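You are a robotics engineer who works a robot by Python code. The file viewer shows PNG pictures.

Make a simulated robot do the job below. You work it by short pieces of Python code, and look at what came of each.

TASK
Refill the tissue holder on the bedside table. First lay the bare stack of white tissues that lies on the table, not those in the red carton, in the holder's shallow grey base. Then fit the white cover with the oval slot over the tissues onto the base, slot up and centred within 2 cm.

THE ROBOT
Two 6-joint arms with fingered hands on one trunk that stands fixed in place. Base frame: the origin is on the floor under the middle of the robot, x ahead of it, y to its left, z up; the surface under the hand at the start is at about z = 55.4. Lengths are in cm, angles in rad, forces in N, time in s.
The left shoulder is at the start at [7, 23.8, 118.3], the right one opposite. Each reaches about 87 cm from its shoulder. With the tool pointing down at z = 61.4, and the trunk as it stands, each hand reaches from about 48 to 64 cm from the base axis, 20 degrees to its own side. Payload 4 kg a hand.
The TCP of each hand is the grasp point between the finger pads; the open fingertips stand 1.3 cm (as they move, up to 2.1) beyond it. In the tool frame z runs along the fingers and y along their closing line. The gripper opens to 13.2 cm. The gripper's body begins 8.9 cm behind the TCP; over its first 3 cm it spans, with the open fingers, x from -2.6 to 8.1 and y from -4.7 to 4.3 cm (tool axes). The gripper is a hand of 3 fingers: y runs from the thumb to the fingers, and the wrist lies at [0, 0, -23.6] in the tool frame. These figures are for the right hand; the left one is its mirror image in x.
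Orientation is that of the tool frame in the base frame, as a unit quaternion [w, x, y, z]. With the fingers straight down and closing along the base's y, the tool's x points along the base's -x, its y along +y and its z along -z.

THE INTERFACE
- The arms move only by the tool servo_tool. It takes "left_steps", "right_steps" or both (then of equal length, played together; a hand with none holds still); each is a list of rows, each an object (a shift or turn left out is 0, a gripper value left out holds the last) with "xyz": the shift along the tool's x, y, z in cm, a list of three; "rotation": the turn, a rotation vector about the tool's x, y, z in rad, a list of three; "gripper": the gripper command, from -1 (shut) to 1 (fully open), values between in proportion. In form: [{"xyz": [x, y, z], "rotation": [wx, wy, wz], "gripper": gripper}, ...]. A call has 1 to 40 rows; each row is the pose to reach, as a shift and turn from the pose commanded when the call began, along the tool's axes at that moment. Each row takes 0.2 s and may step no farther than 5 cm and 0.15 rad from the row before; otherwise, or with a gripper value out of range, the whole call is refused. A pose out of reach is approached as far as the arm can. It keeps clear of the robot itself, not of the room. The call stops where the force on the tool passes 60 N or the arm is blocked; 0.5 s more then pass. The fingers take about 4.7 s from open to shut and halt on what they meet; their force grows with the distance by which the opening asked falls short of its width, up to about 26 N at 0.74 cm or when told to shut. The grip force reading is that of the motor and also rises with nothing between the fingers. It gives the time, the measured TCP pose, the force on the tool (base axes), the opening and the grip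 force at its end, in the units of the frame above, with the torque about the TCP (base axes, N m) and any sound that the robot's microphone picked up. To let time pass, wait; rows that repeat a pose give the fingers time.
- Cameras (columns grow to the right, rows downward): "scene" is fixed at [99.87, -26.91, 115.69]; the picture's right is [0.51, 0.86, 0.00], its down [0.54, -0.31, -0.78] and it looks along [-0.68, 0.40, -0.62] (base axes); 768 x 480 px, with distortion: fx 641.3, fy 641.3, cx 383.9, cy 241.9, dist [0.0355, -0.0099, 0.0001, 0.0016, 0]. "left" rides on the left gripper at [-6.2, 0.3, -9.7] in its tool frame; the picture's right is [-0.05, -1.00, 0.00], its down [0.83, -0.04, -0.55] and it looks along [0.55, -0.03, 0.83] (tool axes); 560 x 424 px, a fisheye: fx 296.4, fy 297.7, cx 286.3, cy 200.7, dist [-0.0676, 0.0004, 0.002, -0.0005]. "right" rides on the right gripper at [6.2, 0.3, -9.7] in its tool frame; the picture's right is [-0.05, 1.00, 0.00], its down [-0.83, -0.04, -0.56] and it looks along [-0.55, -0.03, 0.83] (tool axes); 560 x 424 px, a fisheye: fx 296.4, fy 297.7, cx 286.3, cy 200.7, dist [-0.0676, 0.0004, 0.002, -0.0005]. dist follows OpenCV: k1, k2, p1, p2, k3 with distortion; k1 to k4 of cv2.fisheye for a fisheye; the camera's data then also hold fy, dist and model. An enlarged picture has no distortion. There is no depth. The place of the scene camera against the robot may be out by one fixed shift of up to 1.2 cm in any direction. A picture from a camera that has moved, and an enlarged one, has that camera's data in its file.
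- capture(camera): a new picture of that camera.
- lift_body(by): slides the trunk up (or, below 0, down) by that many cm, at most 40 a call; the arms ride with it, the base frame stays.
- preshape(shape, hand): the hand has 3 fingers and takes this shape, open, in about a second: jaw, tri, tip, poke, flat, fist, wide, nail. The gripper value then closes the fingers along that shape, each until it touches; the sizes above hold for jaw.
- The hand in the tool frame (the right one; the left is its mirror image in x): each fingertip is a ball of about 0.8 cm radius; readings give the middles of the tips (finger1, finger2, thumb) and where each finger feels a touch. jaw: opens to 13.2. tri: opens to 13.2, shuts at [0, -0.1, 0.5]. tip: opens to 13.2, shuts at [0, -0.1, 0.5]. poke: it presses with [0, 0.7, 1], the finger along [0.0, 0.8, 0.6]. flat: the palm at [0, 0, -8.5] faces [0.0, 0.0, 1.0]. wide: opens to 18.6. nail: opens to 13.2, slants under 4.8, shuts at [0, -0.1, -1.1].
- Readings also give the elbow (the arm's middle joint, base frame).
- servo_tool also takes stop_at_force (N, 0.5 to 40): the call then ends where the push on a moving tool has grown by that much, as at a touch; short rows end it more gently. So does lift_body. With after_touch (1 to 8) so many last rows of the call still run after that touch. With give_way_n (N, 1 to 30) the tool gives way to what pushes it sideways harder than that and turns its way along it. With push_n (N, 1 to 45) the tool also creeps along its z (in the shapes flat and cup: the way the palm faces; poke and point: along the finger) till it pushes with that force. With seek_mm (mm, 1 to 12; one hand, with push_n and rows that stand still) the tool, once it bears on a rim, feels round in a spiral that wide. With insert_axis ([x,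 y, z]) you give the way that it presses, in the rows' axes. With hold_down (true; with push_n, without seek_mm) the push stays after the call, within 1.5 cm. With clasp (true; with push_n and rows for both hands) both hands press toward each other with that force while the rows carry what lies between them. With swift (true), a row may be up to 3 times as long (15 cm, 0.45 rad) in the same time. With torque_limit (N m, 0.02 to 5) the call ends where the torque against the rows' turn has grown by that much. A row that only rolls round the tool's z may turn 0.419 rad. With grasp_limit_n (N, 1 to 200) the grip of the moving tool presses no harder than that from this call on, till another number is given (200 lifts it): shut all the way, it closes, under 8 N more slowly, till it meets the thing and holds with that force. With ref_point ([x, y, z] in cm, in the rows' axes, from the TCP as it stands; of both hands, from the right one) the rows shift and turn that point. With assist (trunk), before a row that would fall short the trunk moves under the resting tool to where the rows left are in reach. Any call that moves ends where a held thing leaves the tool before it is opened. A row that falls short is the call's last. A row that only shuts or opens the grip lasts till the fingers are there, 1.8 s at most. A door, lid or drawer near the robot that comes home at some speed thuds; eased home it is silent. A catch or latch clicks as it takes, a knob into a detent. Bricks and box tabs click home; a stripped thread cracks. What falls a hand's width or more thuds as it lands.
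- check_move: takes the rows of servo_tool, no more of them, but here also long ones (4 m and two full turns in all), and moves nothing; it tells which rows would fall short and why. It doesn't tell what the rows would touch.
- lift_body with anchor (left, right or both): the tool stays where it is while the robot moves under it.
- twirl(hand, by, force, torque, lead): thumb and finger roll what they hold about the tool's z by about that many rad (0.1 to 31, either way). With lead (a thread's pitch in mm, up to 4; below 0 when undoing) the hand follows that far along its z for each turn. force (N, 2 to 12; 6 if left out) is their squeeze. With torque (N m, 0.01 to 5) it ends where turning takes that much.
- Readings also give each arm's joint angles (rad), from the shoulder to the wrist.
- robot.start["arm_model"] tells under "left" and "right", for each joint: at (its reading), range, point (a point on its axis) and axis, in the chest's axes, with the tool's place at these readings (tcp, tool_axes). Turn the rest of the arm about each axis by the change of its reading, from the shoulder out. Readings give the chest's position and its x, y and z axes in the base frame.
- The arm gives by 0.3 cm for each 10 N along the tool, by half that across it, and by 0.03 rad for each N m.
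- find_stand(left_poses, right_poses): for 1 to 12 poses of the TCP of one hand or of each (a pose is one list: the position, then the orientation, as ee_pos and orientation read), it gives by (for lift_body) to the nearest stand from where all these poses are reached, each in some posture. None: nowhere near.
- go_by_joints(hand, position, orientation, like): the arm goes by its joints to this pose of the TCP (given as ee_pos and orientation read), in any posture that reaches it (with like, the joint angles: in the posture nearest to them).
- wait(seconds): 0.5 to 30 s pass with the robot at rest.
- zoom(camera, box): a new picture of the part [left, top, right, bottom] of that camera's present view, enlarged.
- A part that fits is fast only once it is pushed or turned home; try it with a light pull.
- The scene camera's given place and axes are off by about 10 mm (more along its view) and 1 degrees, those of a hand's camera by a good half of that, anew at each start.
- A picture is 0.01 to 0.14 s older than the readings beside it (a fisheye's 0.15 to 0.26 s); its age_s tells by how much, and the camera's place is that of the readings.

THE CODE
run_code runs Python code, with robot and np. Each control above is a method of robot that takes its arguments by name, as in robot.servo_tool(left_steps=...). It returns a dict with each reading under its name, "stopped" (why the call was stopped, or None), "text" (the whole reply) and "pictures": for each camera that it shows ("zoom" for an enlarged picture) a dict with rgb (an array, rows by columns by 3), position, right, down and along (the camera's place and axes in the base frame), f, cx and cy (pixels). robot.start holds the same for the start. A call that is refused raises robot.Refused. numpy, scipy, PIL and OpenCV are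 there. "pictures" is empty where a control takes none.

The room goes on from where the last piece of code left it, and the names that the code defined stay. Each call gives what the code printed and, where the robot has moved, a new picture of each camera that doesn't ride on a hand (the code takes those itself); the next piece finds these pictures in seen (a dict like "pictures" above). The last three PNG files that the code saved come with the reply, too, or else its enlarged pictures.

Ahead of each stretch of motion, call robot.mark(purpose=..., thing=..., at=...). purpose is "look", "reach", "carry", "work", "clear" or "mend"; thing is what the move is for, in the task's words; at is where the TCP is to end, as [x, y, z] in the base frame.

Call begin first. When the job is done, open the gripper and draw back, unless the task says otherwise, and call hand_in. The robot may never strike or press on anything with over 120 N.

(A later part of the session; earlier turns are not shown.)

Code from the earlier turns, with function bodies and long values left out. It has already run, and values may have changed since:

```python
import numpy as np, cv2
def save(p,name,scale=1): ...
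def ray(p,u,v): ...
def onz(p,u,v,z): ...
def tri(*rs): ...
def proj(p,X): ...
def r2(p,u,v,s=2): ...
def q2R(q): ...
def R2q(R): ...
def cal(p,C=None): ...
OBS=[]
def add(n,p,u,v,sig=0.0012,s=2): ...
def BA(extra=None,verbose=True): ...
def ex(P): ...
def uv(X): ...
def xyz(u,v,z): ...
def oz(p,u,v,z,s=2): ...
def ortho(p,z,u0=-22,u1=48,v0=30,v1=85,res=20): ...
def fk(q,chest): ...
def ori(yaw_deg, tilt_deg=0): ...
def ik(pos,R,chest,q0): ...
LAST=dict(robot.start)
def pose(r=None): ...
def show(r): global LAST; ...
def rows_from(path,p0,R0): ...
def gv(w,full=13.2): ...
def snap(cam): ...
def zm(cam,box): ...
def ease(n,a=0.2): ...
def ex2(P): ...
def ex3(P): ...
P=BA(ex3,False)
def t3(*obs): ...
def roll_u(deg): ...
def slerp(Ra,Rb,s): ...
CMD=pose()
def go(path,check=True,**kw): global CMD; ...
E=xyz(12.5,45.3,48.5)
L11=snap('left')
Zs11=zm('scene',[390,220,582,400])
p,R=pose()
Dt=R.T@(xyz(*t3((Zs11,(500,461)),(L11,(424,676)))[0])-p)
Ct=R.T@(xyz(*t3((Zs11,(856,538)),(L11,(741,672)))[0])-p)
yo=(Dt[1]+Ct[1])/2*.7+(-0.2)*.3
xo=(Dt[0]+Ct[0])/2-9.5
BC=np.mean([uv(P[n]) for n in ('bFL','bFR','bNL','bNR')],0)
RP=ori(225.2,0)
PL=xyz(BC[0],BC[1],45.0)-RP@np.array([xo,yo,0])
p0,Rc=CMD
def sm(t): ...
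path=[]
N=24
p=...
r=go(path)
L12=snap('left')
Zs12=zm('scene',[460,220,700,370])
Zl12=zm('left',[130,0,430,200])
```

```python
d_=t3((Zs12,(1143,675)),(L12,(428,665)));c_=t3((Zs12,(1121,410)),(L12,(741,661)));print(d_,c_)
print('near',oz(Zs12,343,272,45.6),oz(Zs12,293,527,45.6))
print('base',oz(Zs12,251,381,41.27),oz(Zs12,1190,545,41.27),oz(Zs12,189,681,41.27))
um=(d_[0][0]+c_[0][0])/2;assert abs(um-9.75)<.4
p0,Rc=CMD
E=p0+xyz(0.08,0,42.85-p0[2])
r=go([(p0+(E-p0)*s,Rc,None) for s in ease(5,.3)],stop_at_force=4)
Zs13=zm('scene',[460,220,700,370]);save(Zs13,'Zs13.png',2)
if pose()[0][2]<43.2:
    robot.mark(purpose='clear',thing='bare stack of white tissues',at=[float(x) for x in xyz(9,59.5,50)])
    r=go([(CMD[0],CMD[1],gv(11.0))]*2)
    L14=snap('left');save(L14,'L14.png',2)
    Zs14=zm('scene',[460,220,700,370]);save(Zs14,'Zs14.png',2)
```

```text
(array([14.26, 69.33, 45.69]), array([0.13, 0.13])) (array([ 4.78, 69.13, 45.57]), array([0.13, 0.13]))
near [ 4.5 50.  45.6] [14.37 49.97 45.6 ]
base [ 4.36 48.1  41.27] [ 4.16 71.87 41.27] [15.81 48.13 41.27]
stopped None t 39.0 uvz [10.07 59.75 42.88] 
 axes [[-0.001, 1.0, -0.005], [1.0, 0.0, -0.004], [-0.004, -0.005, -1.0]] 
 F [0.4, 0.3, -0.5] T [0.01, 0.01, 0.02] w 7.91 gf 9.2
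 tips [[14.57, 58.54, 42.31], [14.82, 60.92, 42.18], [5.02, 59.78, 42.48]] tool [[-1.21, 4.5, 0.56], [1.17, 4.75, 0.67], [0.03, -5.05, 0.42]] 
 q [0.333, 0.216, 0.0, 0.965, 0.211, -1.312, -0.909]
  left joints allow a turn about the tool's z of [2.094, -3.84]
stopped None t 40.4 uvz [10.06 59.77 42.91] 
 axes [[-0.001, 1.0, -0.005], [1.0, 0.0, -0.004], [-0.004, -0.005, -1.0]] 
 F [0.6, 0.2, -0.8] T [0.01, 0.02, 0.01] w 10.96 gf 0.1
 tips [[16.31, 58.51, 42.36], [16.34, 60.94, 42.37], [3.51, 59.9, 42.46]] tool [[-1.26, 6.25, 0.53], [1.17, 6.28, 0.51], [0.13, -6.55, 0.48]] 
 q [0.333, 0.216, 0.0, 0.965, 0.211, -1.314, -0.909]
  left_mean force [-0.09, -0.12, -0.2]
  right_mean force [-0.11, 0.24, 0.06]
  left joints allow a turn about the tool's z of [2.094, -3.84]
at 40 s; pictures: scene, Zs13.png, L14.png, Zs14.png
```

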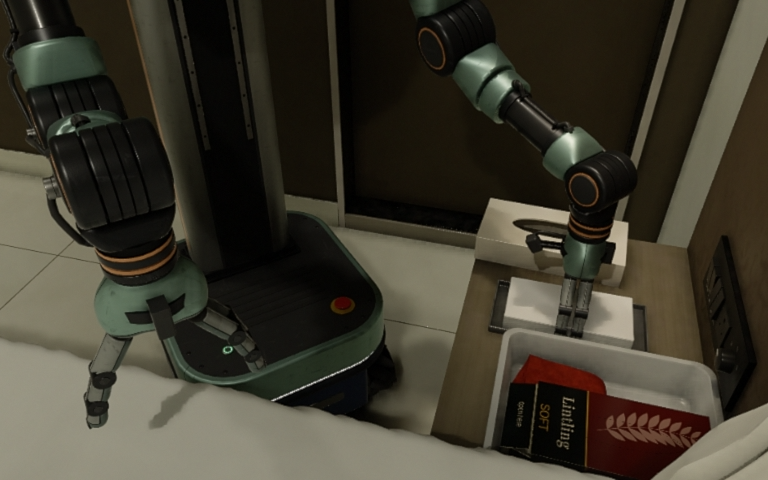

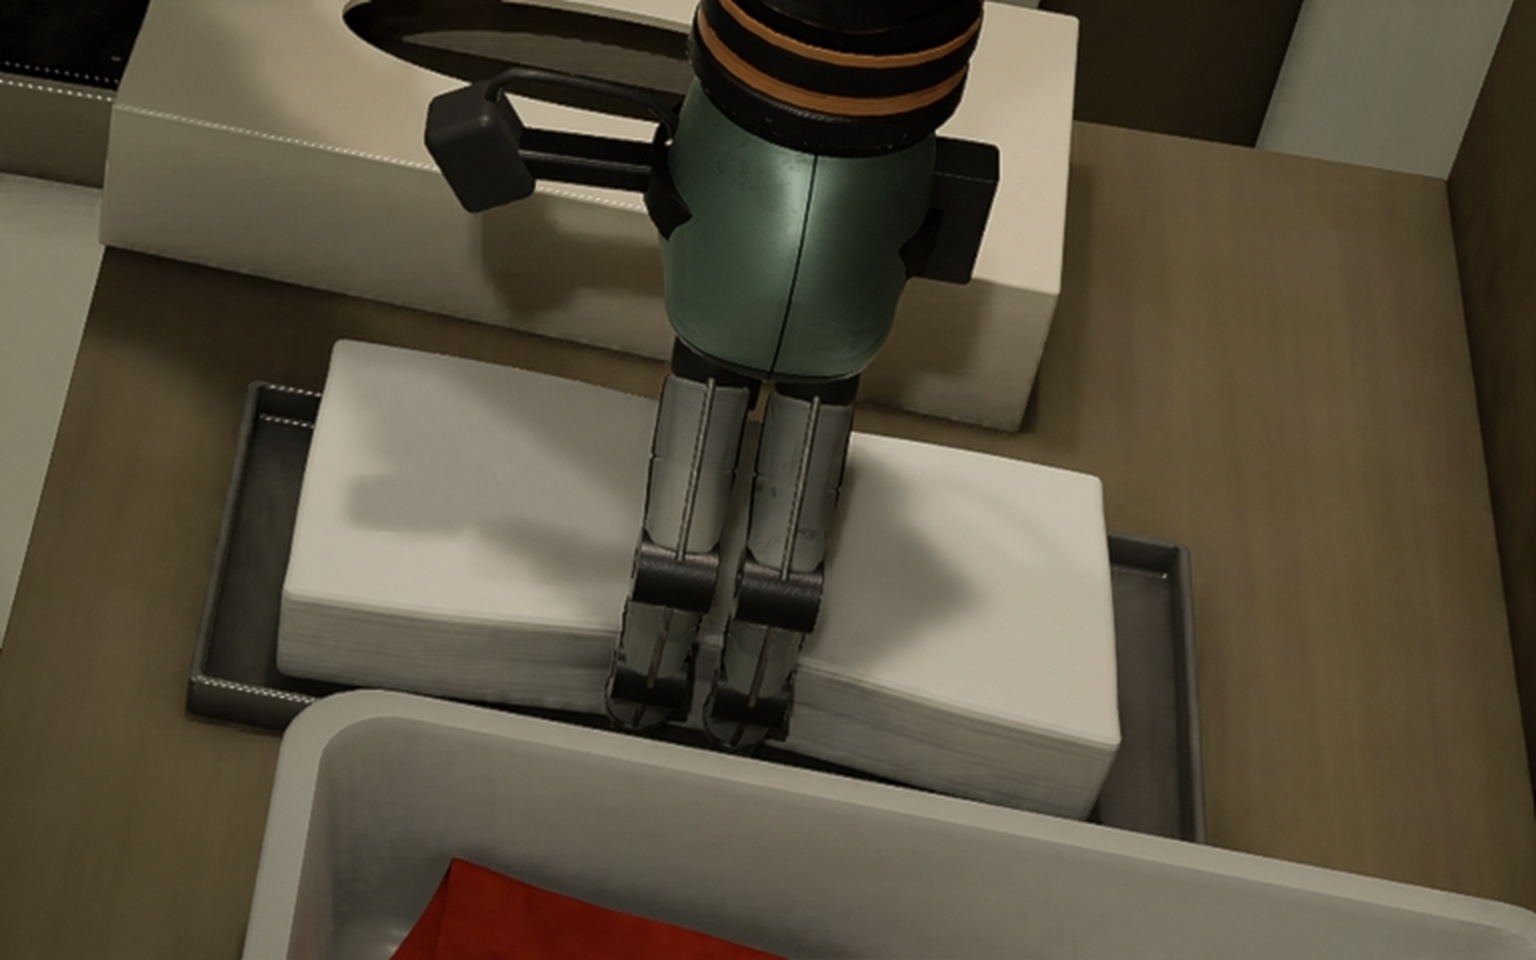

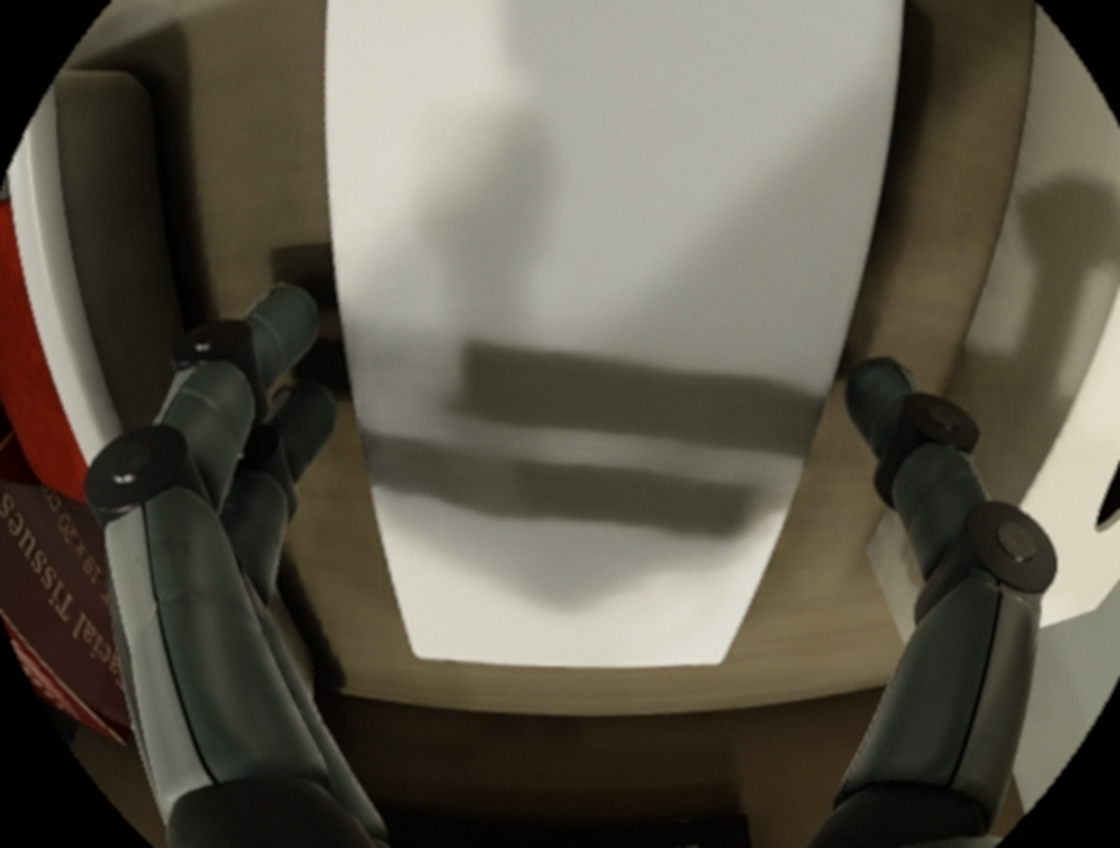

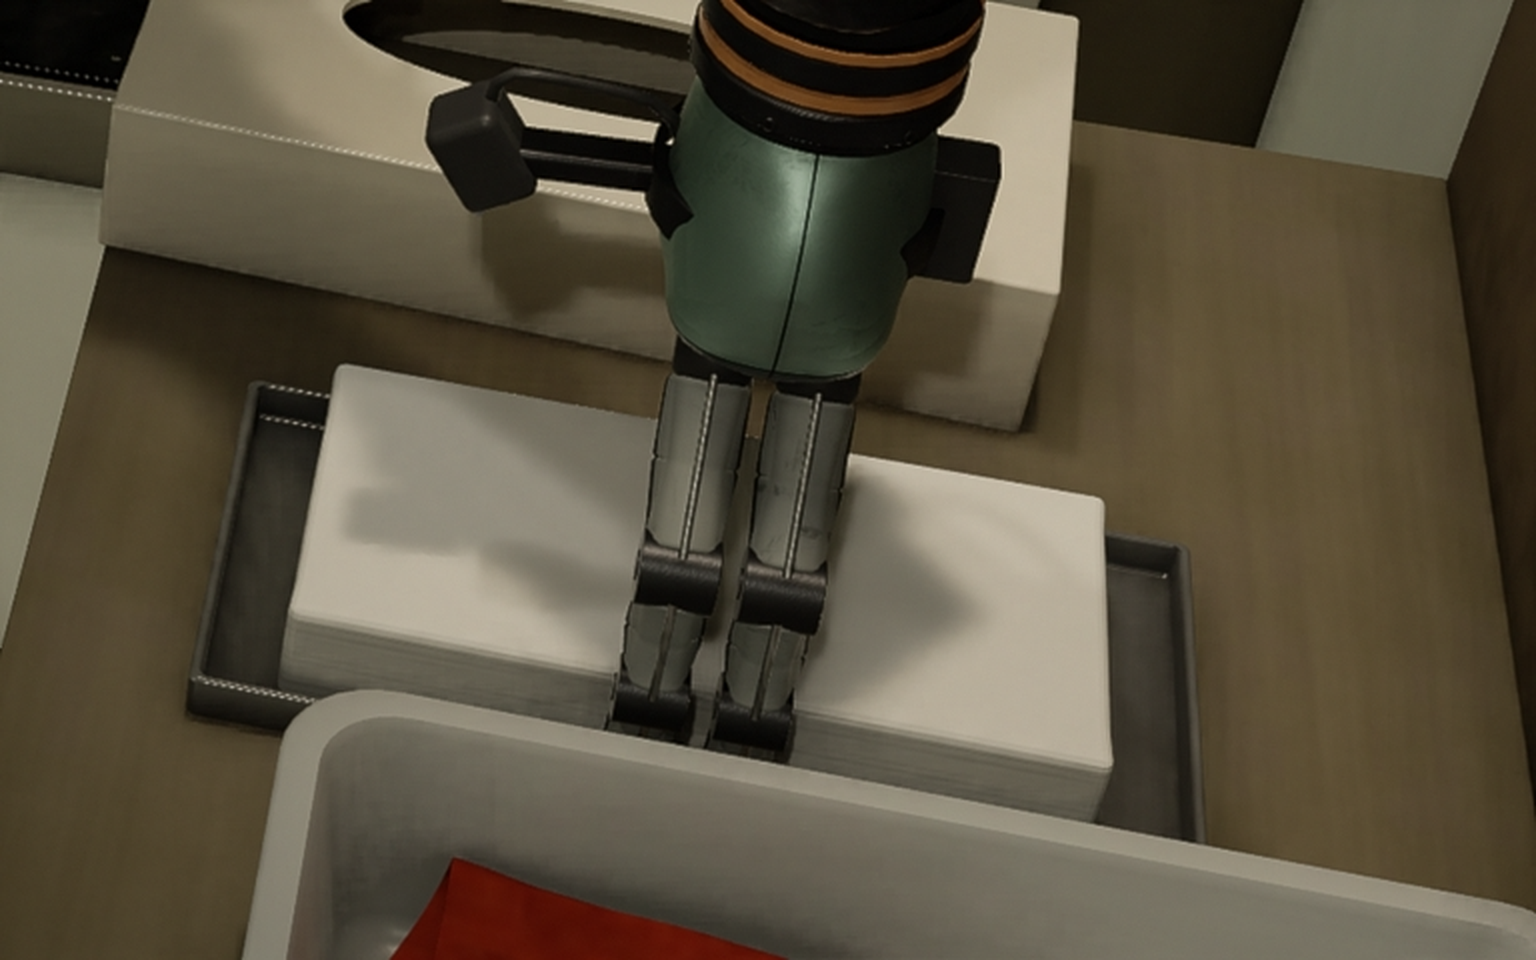

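```python
print(t3((Zs14,(1113,771)),(L14,(414,657))),t3((Zs14,(1106,498)),(L14,(723,663))))
CC=(P['cNL']+P['cFR'])/2;print(uv(CC))
PC=CC.copy();PC[2]=48.5
robot.mark(purpose='reach',thing='white cover with the oval slot',at=[float(CC[0]),float(CC[1]),44.0])
p0,Rc=CMD;path=[];N=17
for t in np.arange(1,N+1)/N:
    s=sm((t-.17)/.75);p=p0+(PC-p0)*s
    p[2]=p0[2]+(50.5-p0[2])*sm(t/0.4)+(PC[2]-50.5)*sm((t-.65)/.35)
    path.append((p,ori(225.2-3*s,0),gv(11+2.2*sm((t-.15)/.5))))
r=go(path)
L15=snap('left');save(L15,'L15.png',2)
Zs15=zm('scene',[450,170,706,350]);save(Zs15,'Zs15.png',2)
Zl15=zm('left',[0,0,260,260]);save(Zl15,'Zl15.png',2)
```

```text
(array([14.84, 69.3 , 43.2 ]), array([0.02, 0.02])) (array([ 5.38, 69.32, 43.26]), array([0.07, 0.07]))
[-7.28 55.8  45.08]
stopped None t 44.3 uvz [-7.51 55.76 48.75] 
 axes [[0.049, 0.999, -0.002], [0.999, -0.049, -0.001], [-0.001, -0.002, -1.0]] 
 F [0.0, -0.3, 0.2] T [-0.01, -0.03, -0.02] w 13.21 gf 0.0
 tips [[-0.22, 54.16, 48.17], [-0.05, 56.57, 48.3], [-15.04, 56.05, 48.29]] tool [[-1.24, 7.36, 0.58], [1.17, 7.41, 0.44], [-0.08, -7.54, 0.47]] 
 q [-0.25, 0.672, 0.0, 1.625, 0.661, -1.365, -0.801]
  left joints allow a turn about the tool's z of [2.094, -3.665]
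at 44 s; pictures: scene, L15.png, Zs15.png, Zl15.png
```

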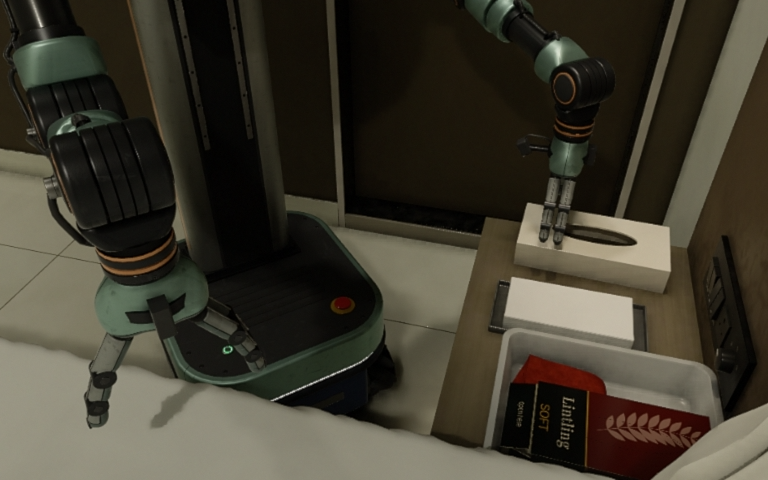

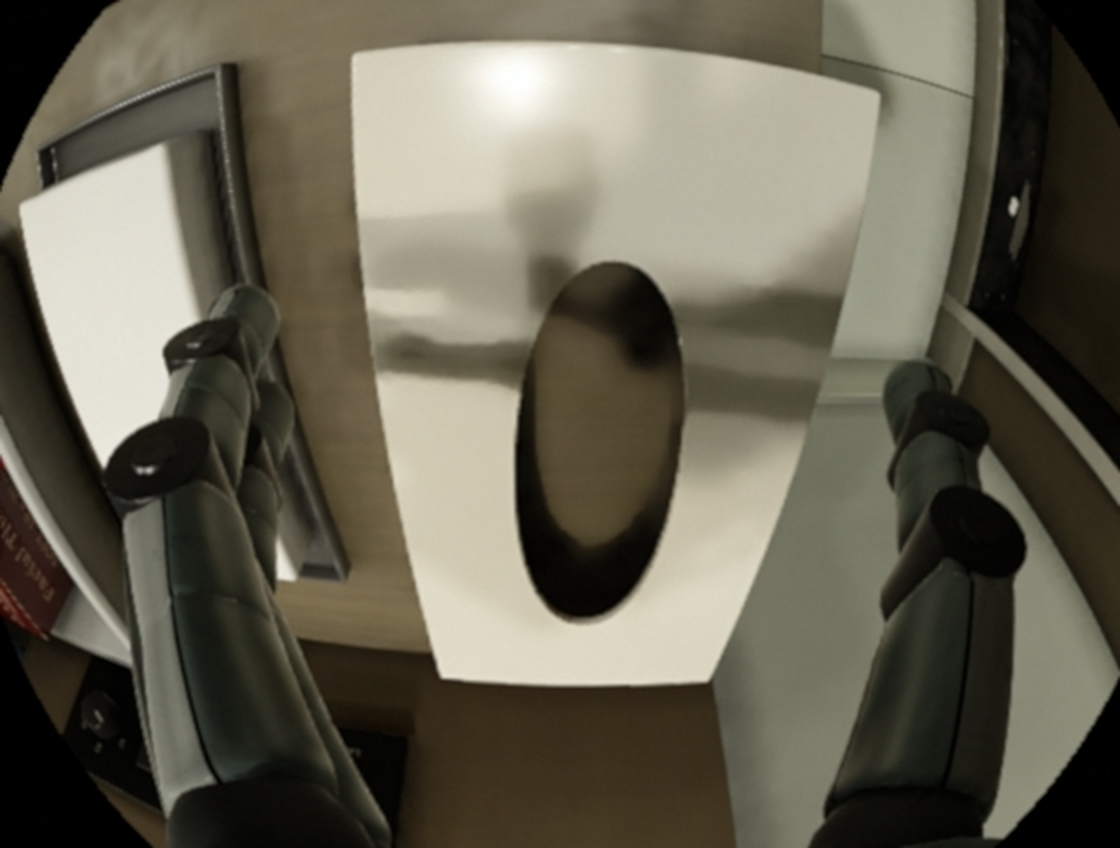

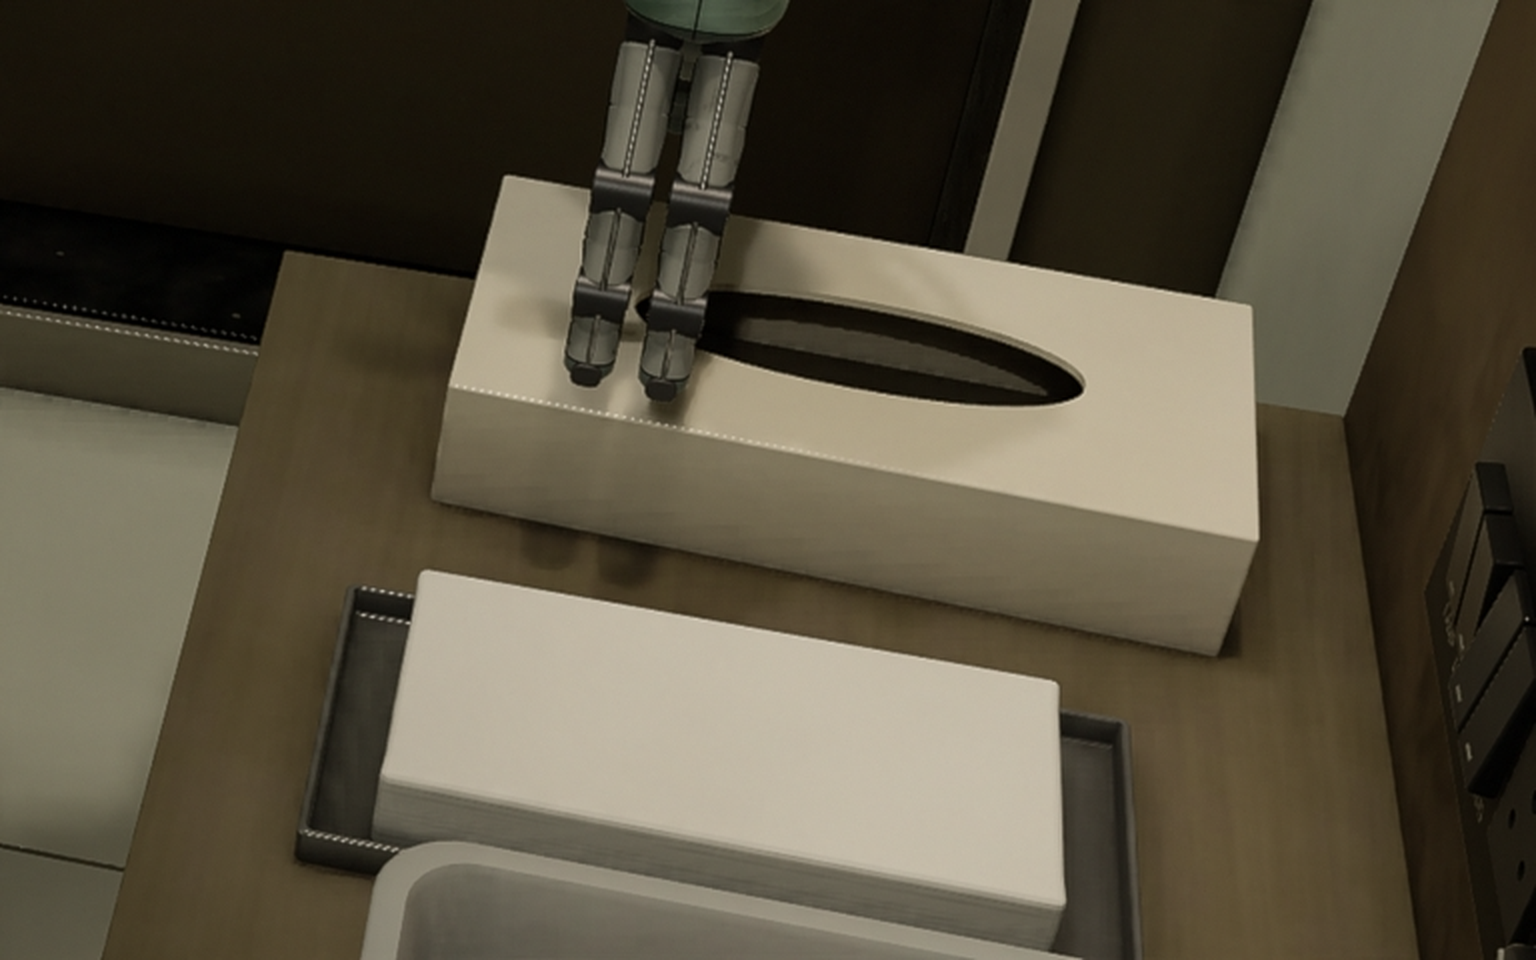

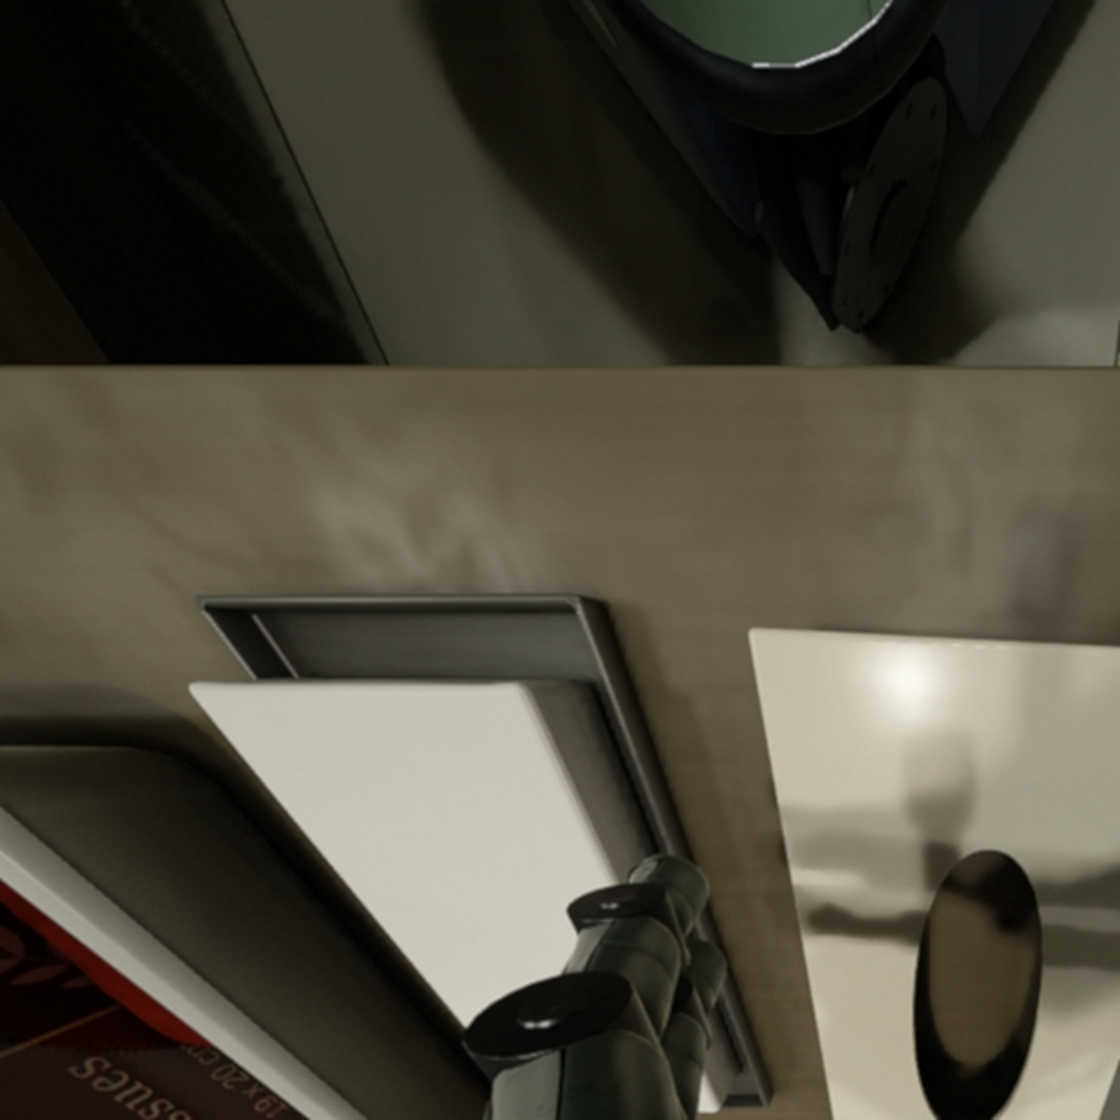

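```python
print(LAST['text'][-400:])
for n,a,b in [('kFL',(504,175),(882,93)),('kNL',(449,386),(352,53)),('kNR',(1259,541),(441,679)),('kFR',(1251,305),(712,682))]:
    print(n,t3((Zs15,a),(L15,b)));add(n,Zs15,*a);add(n,L15,*b,.004)
add('bFL',Zl15,580,594,.004);add('bNL',Zl15,195,597,.003);add('bNL',Zs12,189,681);add('bFR',L15,343,582,.005)
def ex4(P): return ex3(P)+[(P[n][2]-P['cFL'][2])/.08 for n in ('kFL','kNL','kNR','kFR')]
P=BA(ex4,False)
for n in ['kFL','kNL','kNR','kFR','bFL','bFR','bNL','bNR','cbL','cbR']: print(n,uv(P[n]))
zt=np.mean([P[n][2] for n in ('kFL','kNL','kNR','kFR')])
hc=np.array([oz(L15,*b,zt) for b in [(882,93),(352,53),(441,679),(712,682)]]);print(hc,hc.mean(0))
S15=snap('scene');Zs15b=zm('scene',[450,170,706,350])
print(np.abs(Zs15b['rgb'].astype(int)-Zs15['rgb']).mean())
save(Zs15b,'Zs15b.png',2)
```

```text
fingertips: [[1.21, 7.37, 0.51], [-1.19, 7.42, 0.46], [0.01, -7.44, 0.46]]
right_joint angles: [0.469, 0.0, 0.0, 1.517, -0.002, -1.986, -1.571]
right_elbow: [24.36, -23.59, 79.03]
left joints allow a turn about the tool's z of: [2.094, -3.665]
trunk travel left (down, up): [-50.9, 43.1]
chest position: [0.28, 0.13, 106.33]
chest axes: [[1.0, 0.0, -0.002], [0.0, 1.0, -0.0008], [0.002, 0.0008, 1.0]]
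kFL (array([-14.83,  50.13,  44.79]), array([0.47, 0.47]))
kNL (array([-2.2 , 49.59, 44.79]), array([0.5, 0.5]))
kNR (array([-1.  , 74.85, 44.63]), array([0.27, 0.27]))
kFR (array([-14.12,  75.56,  44.48]), array([0.15, 0.15]))
kFL [-14.77  49.75  44.79]
kNL [-2.06 49.21 44.79]
kNR [-0.91 74.74 44.78]
kFR [-13.92  75.34  44.76]
bFL [ 4.12 48.14 41.11]
bFR [ 4.15 71.79 41.19]
bNL [15.71 48.17 41.09]
bNR [15.36 71.99 41.23]
cbL [-1.8  43.08 40.05]
cbR [-0.61 67.9  40.05]
[[-14.78  49.69  44.78]
 [ -2.05  49.15  44.78]
 [ -0.93  74.42  44.78]
 [-13.87  75.04  44.78]] [-7.91 62.08 44.78]
0.798974609375
at 44 s; pictures: Zs15b.png
```

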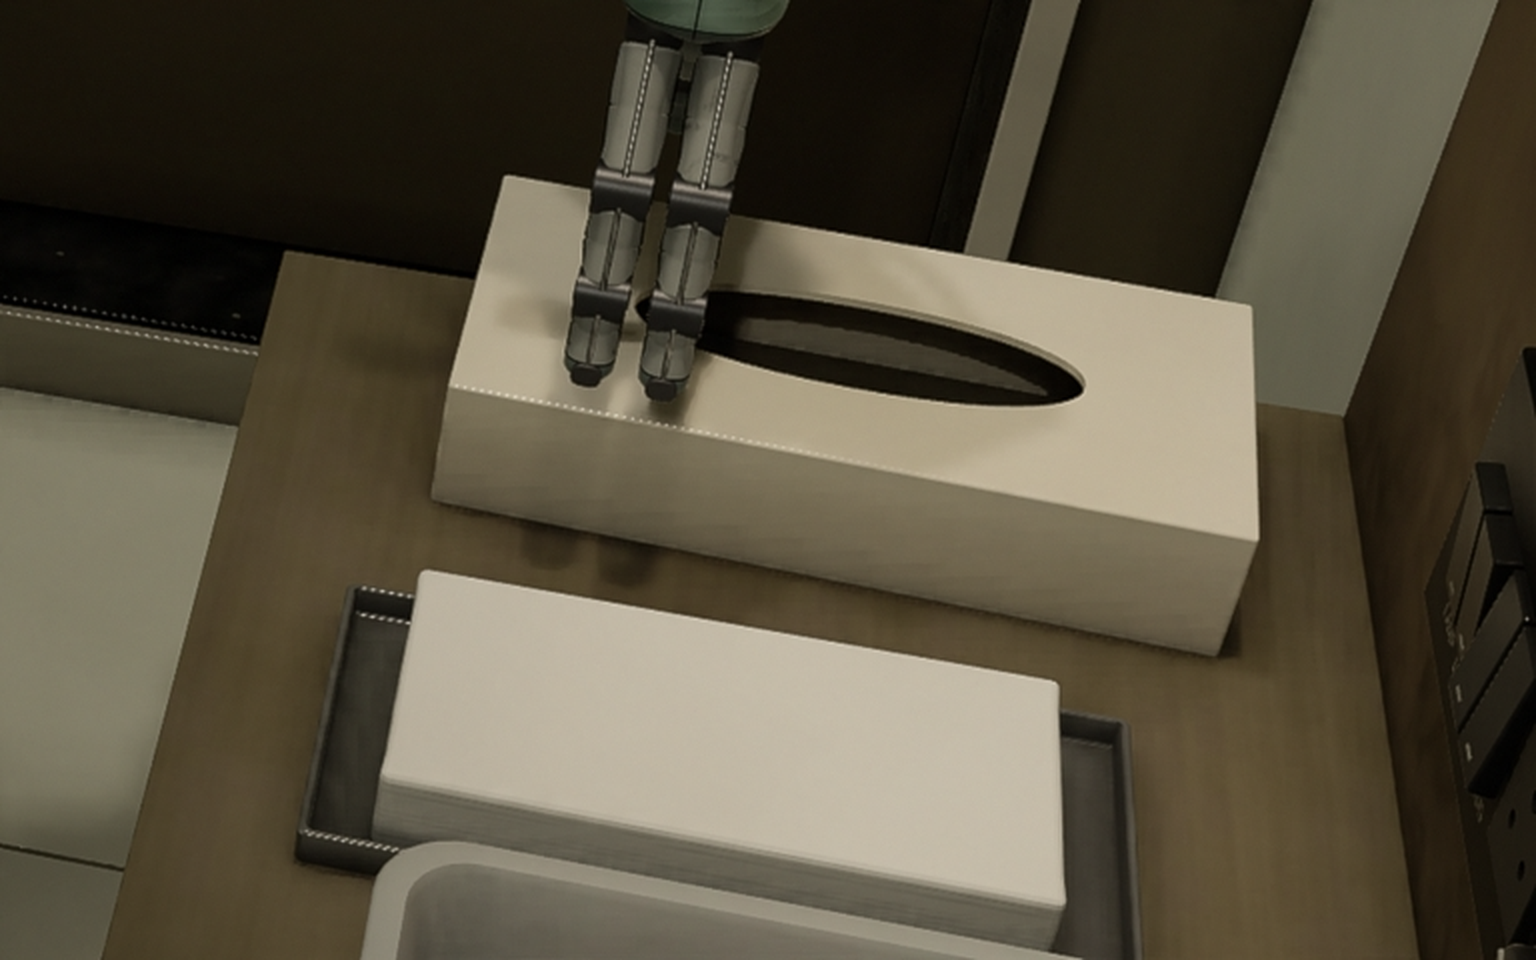

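```python
L16=snap('left');save(L16,'L16.png',2)
print(L16['position'],L15['position'],L15['age_s'],L16['age_s'])
print(np.abs(L16['rgb'].astype(int)-L15['rgb']).mean())
Zl16=zm('left',[140,10,460,360]);save(Zl16,'Zl16.png',2)
```

```text
[29.69 40.38 58.43] [29.69 40.38 58.43] 0.23 0.23
8.162630559299192
at 44 s; pictures: L16.png, Zl16.png
```

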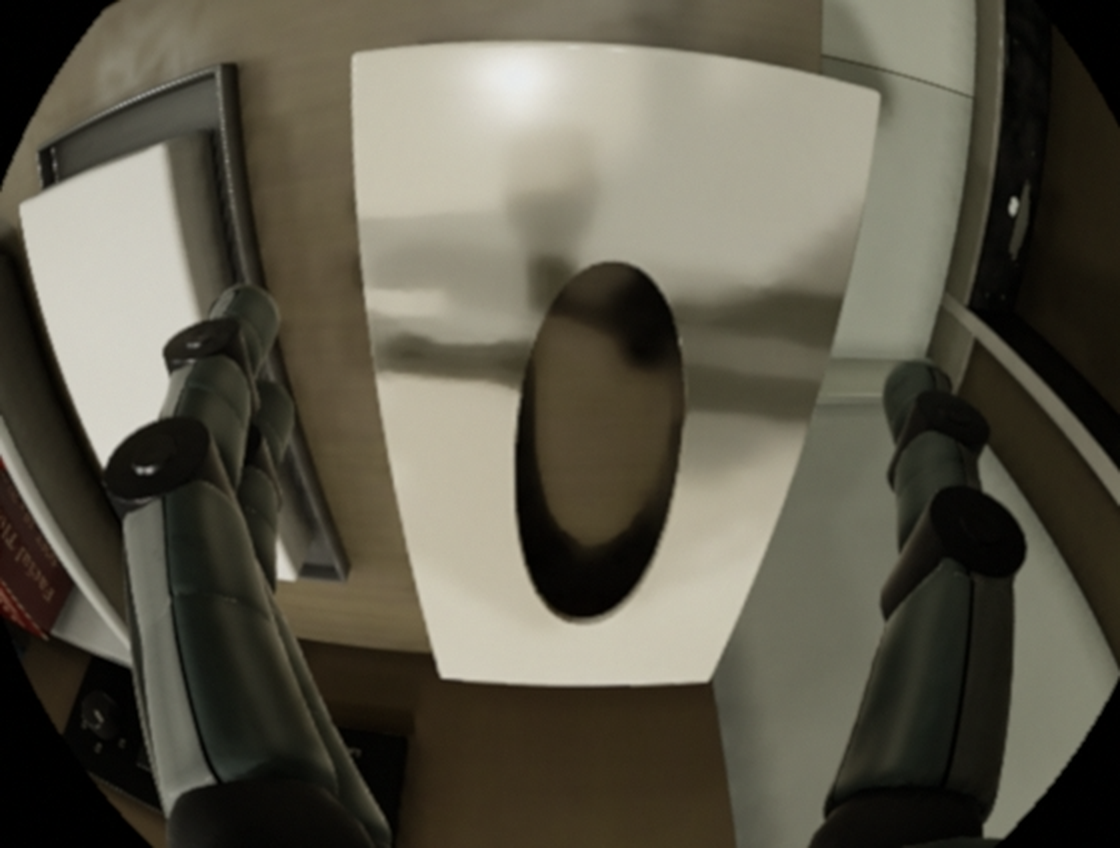

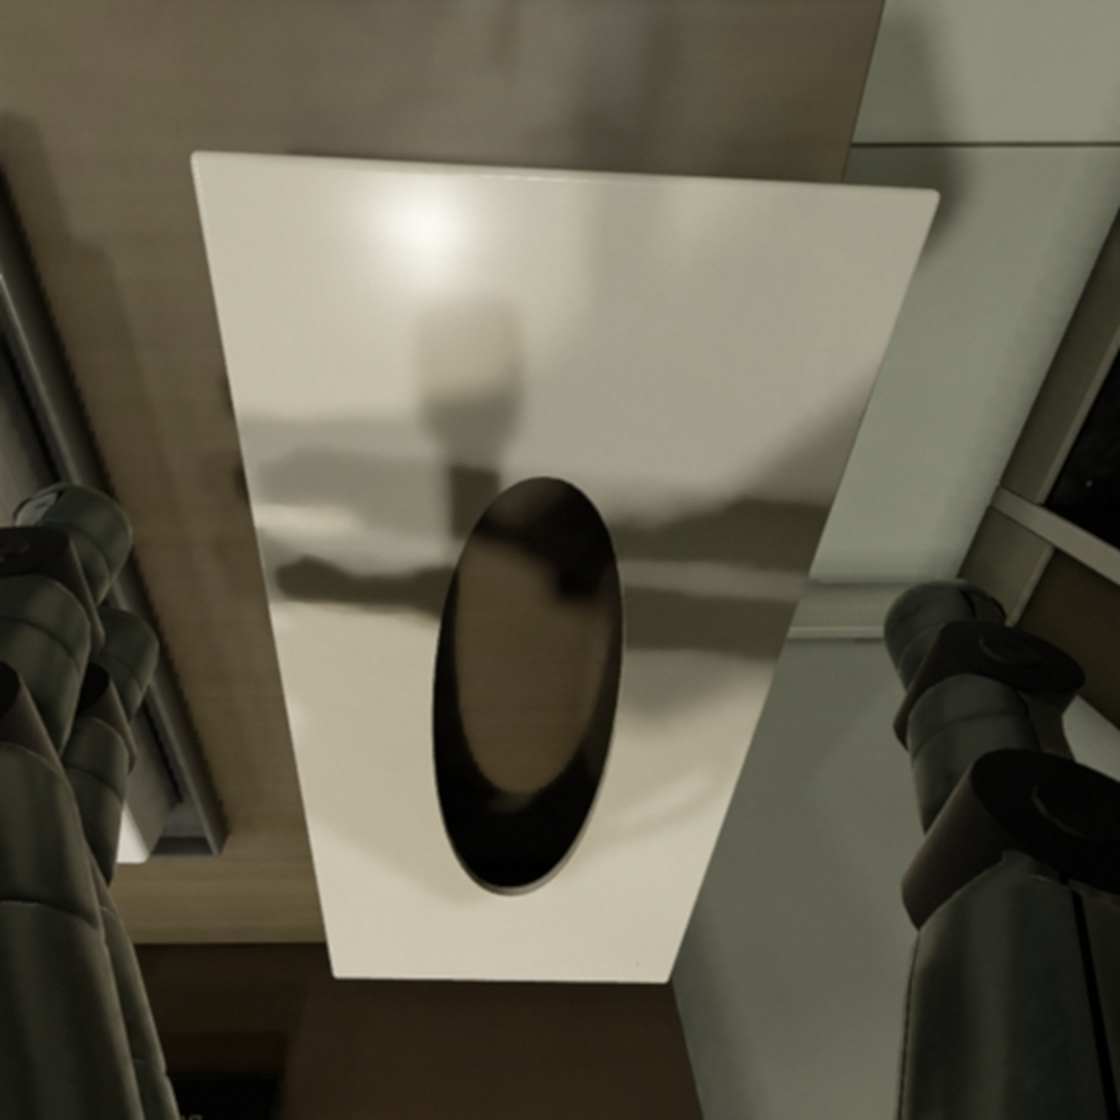

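```python
OBS[:]=[o for o in OBS if o[0] not in ('kFL','kNL','kNR','kFR')]
P=BA(ex3,False)
for n in ['cFL','cNL','cFR','bFL','bFR','bNL','bNR']: print(n,uv(P[n]))
print('base hand',oz(Zl15,580,594,41.25),oz(Zl15,195,597,41.25),'scene',oz(Zs15,347,586,41.25),oz(Zs15,298,832,41.25))
print('cover hand',[oz(L15,*b,45.05) for b in [(882,93),(352,53),(441,679),(712,682)]])
print('cover scene',[oz(Zs15,*b,45.05) for b in [(504,175),(449,386),(1259,541),(1251,305)]])
r=robot.wait(seconds=0.5);show(r)
L17=snap('left');save(L17,'L17.png',2)
Zs17=zm('scene',[450,170,706,350]);save(Zs17,'Zs17.png',2)
```

```text
cFL [-14.24  43.77  45.02]
cNL [-1.79 43.12 45.01]
cFR [-13.01  68.59  45.02]
bFL [ 4.14 48.16 41.1 ]
bFR [ 4.13 71.85 41.15]
bNL [15.65 48.17 41.07]
bNR [15.34 72.01 41.19]
base hand [ 3.91 48.15 41.25] [15.18 48.24 41.25] scene [ 4.46 48.05 41.25] [15.73 48.13 41.25]
cover hand [array([-14.63,  49.65,  45.05]), array([-2.19, 49.12, 45.05]), array([-1.1 , 73.8 , 45.05]), array([-13.73,  74.39,  45.05])]
cover scene [array([-14.42,  50.61,  45.05]), array([-1.81, 50.1 , 45.05]), array([-0.8 , 74.92, 45.05]), array([-13.49,  75.47,  45.05])]
stopped None t 44.8 uvz [-7.51 55.76 48.76] 
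 axes [[0.049, 0.999, 0.001], [0.999, -0.049, -0.002], [-0.002, 0.001, -1.0]] 
 F [-0.5, 0.2, 0.1] T [0.01, -0.01, -0.04] w 13.21 gf 0.0
 tips [[-0.22, 54.16, 48.17], [-0.05, 56.57, 48.31], [-15.05, 56.05, 48.3]] tool [[-1.24, 7.36, 0.58], [1.17, 7.41, 0.44], [-0.08, -7.54, 0.47]] 
 q [-0.25, 0.672, 0.0, 1.625, 0.661, -1.365, -0.801]
  left_mean force [-0.1, 0.02, -0.02]
  right_mean force [0.27, -0.05, -0.03]
at 45 s; pictures: scene, L17.png, Zs17.png
```

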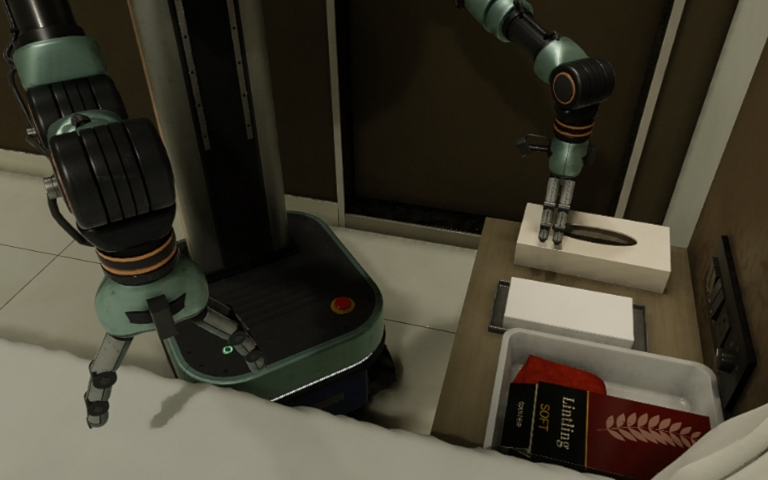

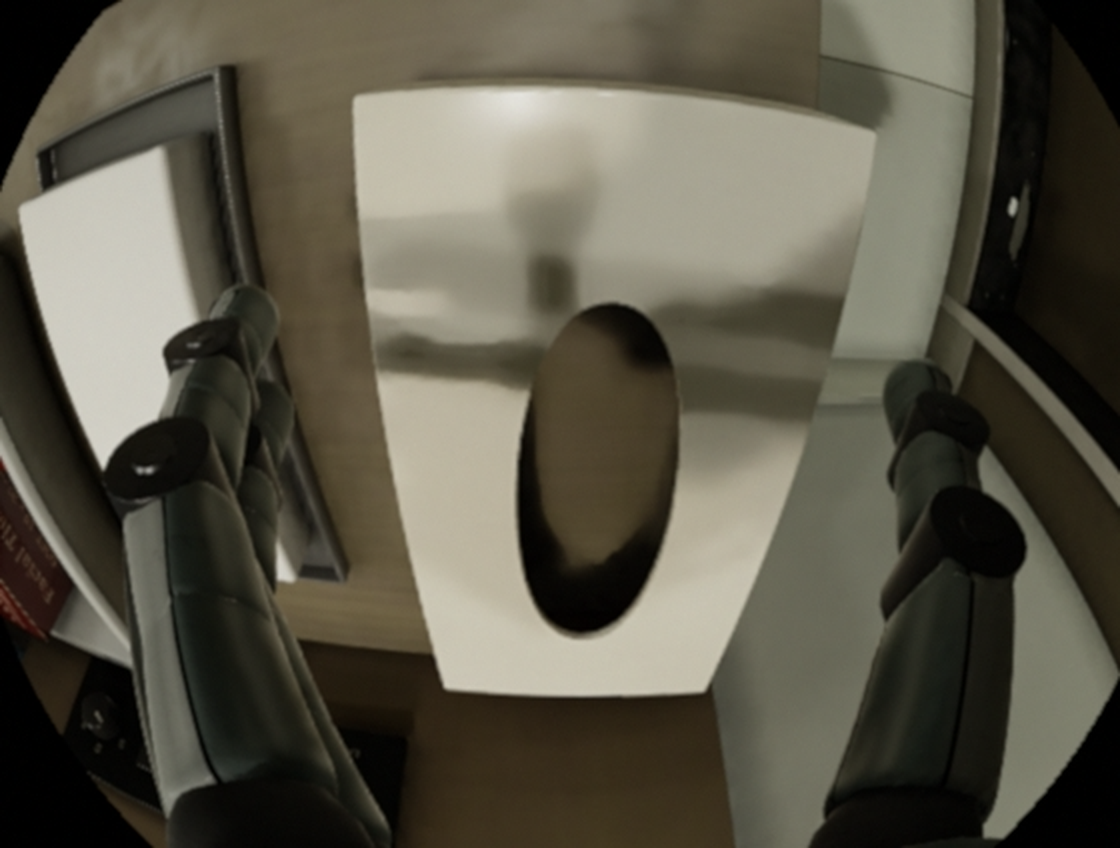

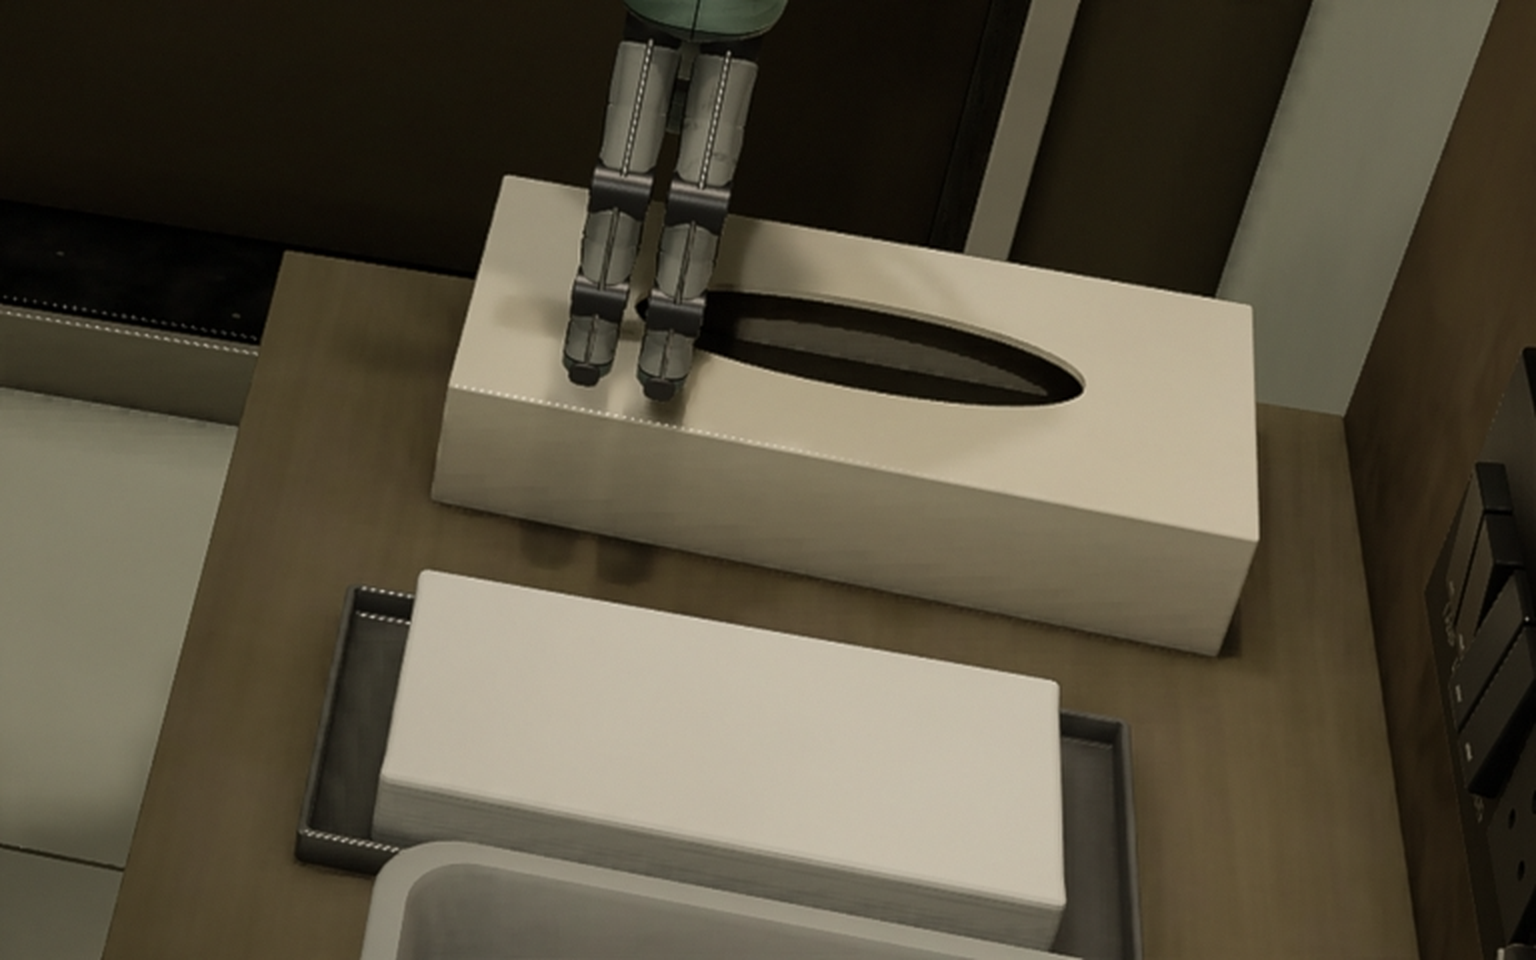

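```python
for n,a,b in [('kFL',(504,175),(878,132)),('kNL',(449,386),(353,98)),('kNR',(1259,541),(445,689)),('kFR',(1251,305),(705,692))]:
    print(n,t3((Zs17,a),(L17,b)));add(n,Zs17,*a);add(n,L17,*b,.004)
P=BA(ex4,False)
for n in ['kFL','kNL','kNR','kFR','bFL','bFR','bNL','bNR','cbL','cbR']: print(n,uv(P[n]))
K=np.array([uv(P[n]) for n in ('kFL','kNL','kNR','kFR')]);KC=K.mean(0)
dl=K[2]+K[3]-K[0]-K[1];yawK=225-np.degrees(np.arctan2(dl[0],dl[1]));print(KC,yawK)
robot.mark(purpose='reach',thing='white cover with the oval slot',at=[float(x) for x in xyz(KC[0],KC[1],42.2)])
r=robot.preshape(shape='wide',hand='left');show(r)
pm,_=pose();p0,Rc=CMD;off=pm-p0
E=xyz(KC[0],KC[1],47.0)-off
r=go([(p0+(E-p0)*s,ori(222.2+(yawK-222.2)*s,0),gv(18.6-3.6*s,18.6)) for s in ease(7,.3)])
L18=snap('left');save(L18,'L18.png',2)
Zs18=zm('scene',[450,150,706,330]);save(Zs18,'Zs18.png',2)
```

```text
kFL (array([-14.7 ,  50.66,  44.87]), array([0.05, 0.05]))
kNL (array([-2.08, 50.17, 44.84]), array([0.08, 0.08]))
kNR (array([-1.04, 75.  , 44.92]), array([0.05, 0.05]))
kFR (array([-13.59,  75.49,  45.  ]), array([0.01, 0.01]))
kFL [-14.65  50.68  44.95]
kNL [-2.11 50.22 44.93]
kNR [-1.03 75.   44.95]
kFR [-13.61  75.53  44.97]
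bFL [ 4.14 48.16 41.09]
bFR [ 4.14 71.86 41.14]
bNL [15.64 48.17 41.06]
bNR [15.34 72.   41.17]
cbL [-1.8  43.16 40.03]
cbR [-0.64 68.   40.02]
[-7.85 62.86 44.95] 222.56413044192013
stopped None t 45.7 uvz [-7.51 55.76 48.76] 
 axes [[0.049, 0.999, 0.001], [0.999, -0.049, -0.002], [-0.002, 0.001, -1.0]] 
 F [0.4, 0.1, -0.6] T [0.03, 0.01, 0.0] w 18.57 gf 0.1
 tips [[2.68, 54.15, 50.02], [2.62, 56.48, 49.95], [-17.64, 56.31, 50.42]] tool [[-1.11, 10.25, -1.28], [1.21, 10.08, -1.21], [0.05, -10.15, -1.64]] 
 q [-0.25, 0.672, 0.0, 1.625, 0.661, -1.365, -0.801]
stopped None t 47.6 uvz [-7.68 62.93 46.86] 
 axes [[0.044, 0.999, -0.006], [0.999, -0.044, -0.002], [-0.002, -0.005, -1.0]] 
 F [0.2, 0.3, -0.4] T [-0.01, 0.03, -0.02] w 15.22 gf 0.1
 tips [[0.59, 61.33, 46.91], [0.67, 63.75, 46.92], [-16.03, 63.34, 47.0]] tool [[-1.23, 8.33, -0.06], [1.19, 8.3, -0.08], [0.04, -8.36, -0.12]] 
 q [-0.009, 0.635, 0.0, 1.281, 0.658, -1.333, -1.004]
  left joints allow a turn about the tool's z of [1.92, -4.014]
at 48 s; pictures: scene, L18.png, Zs18.png
```

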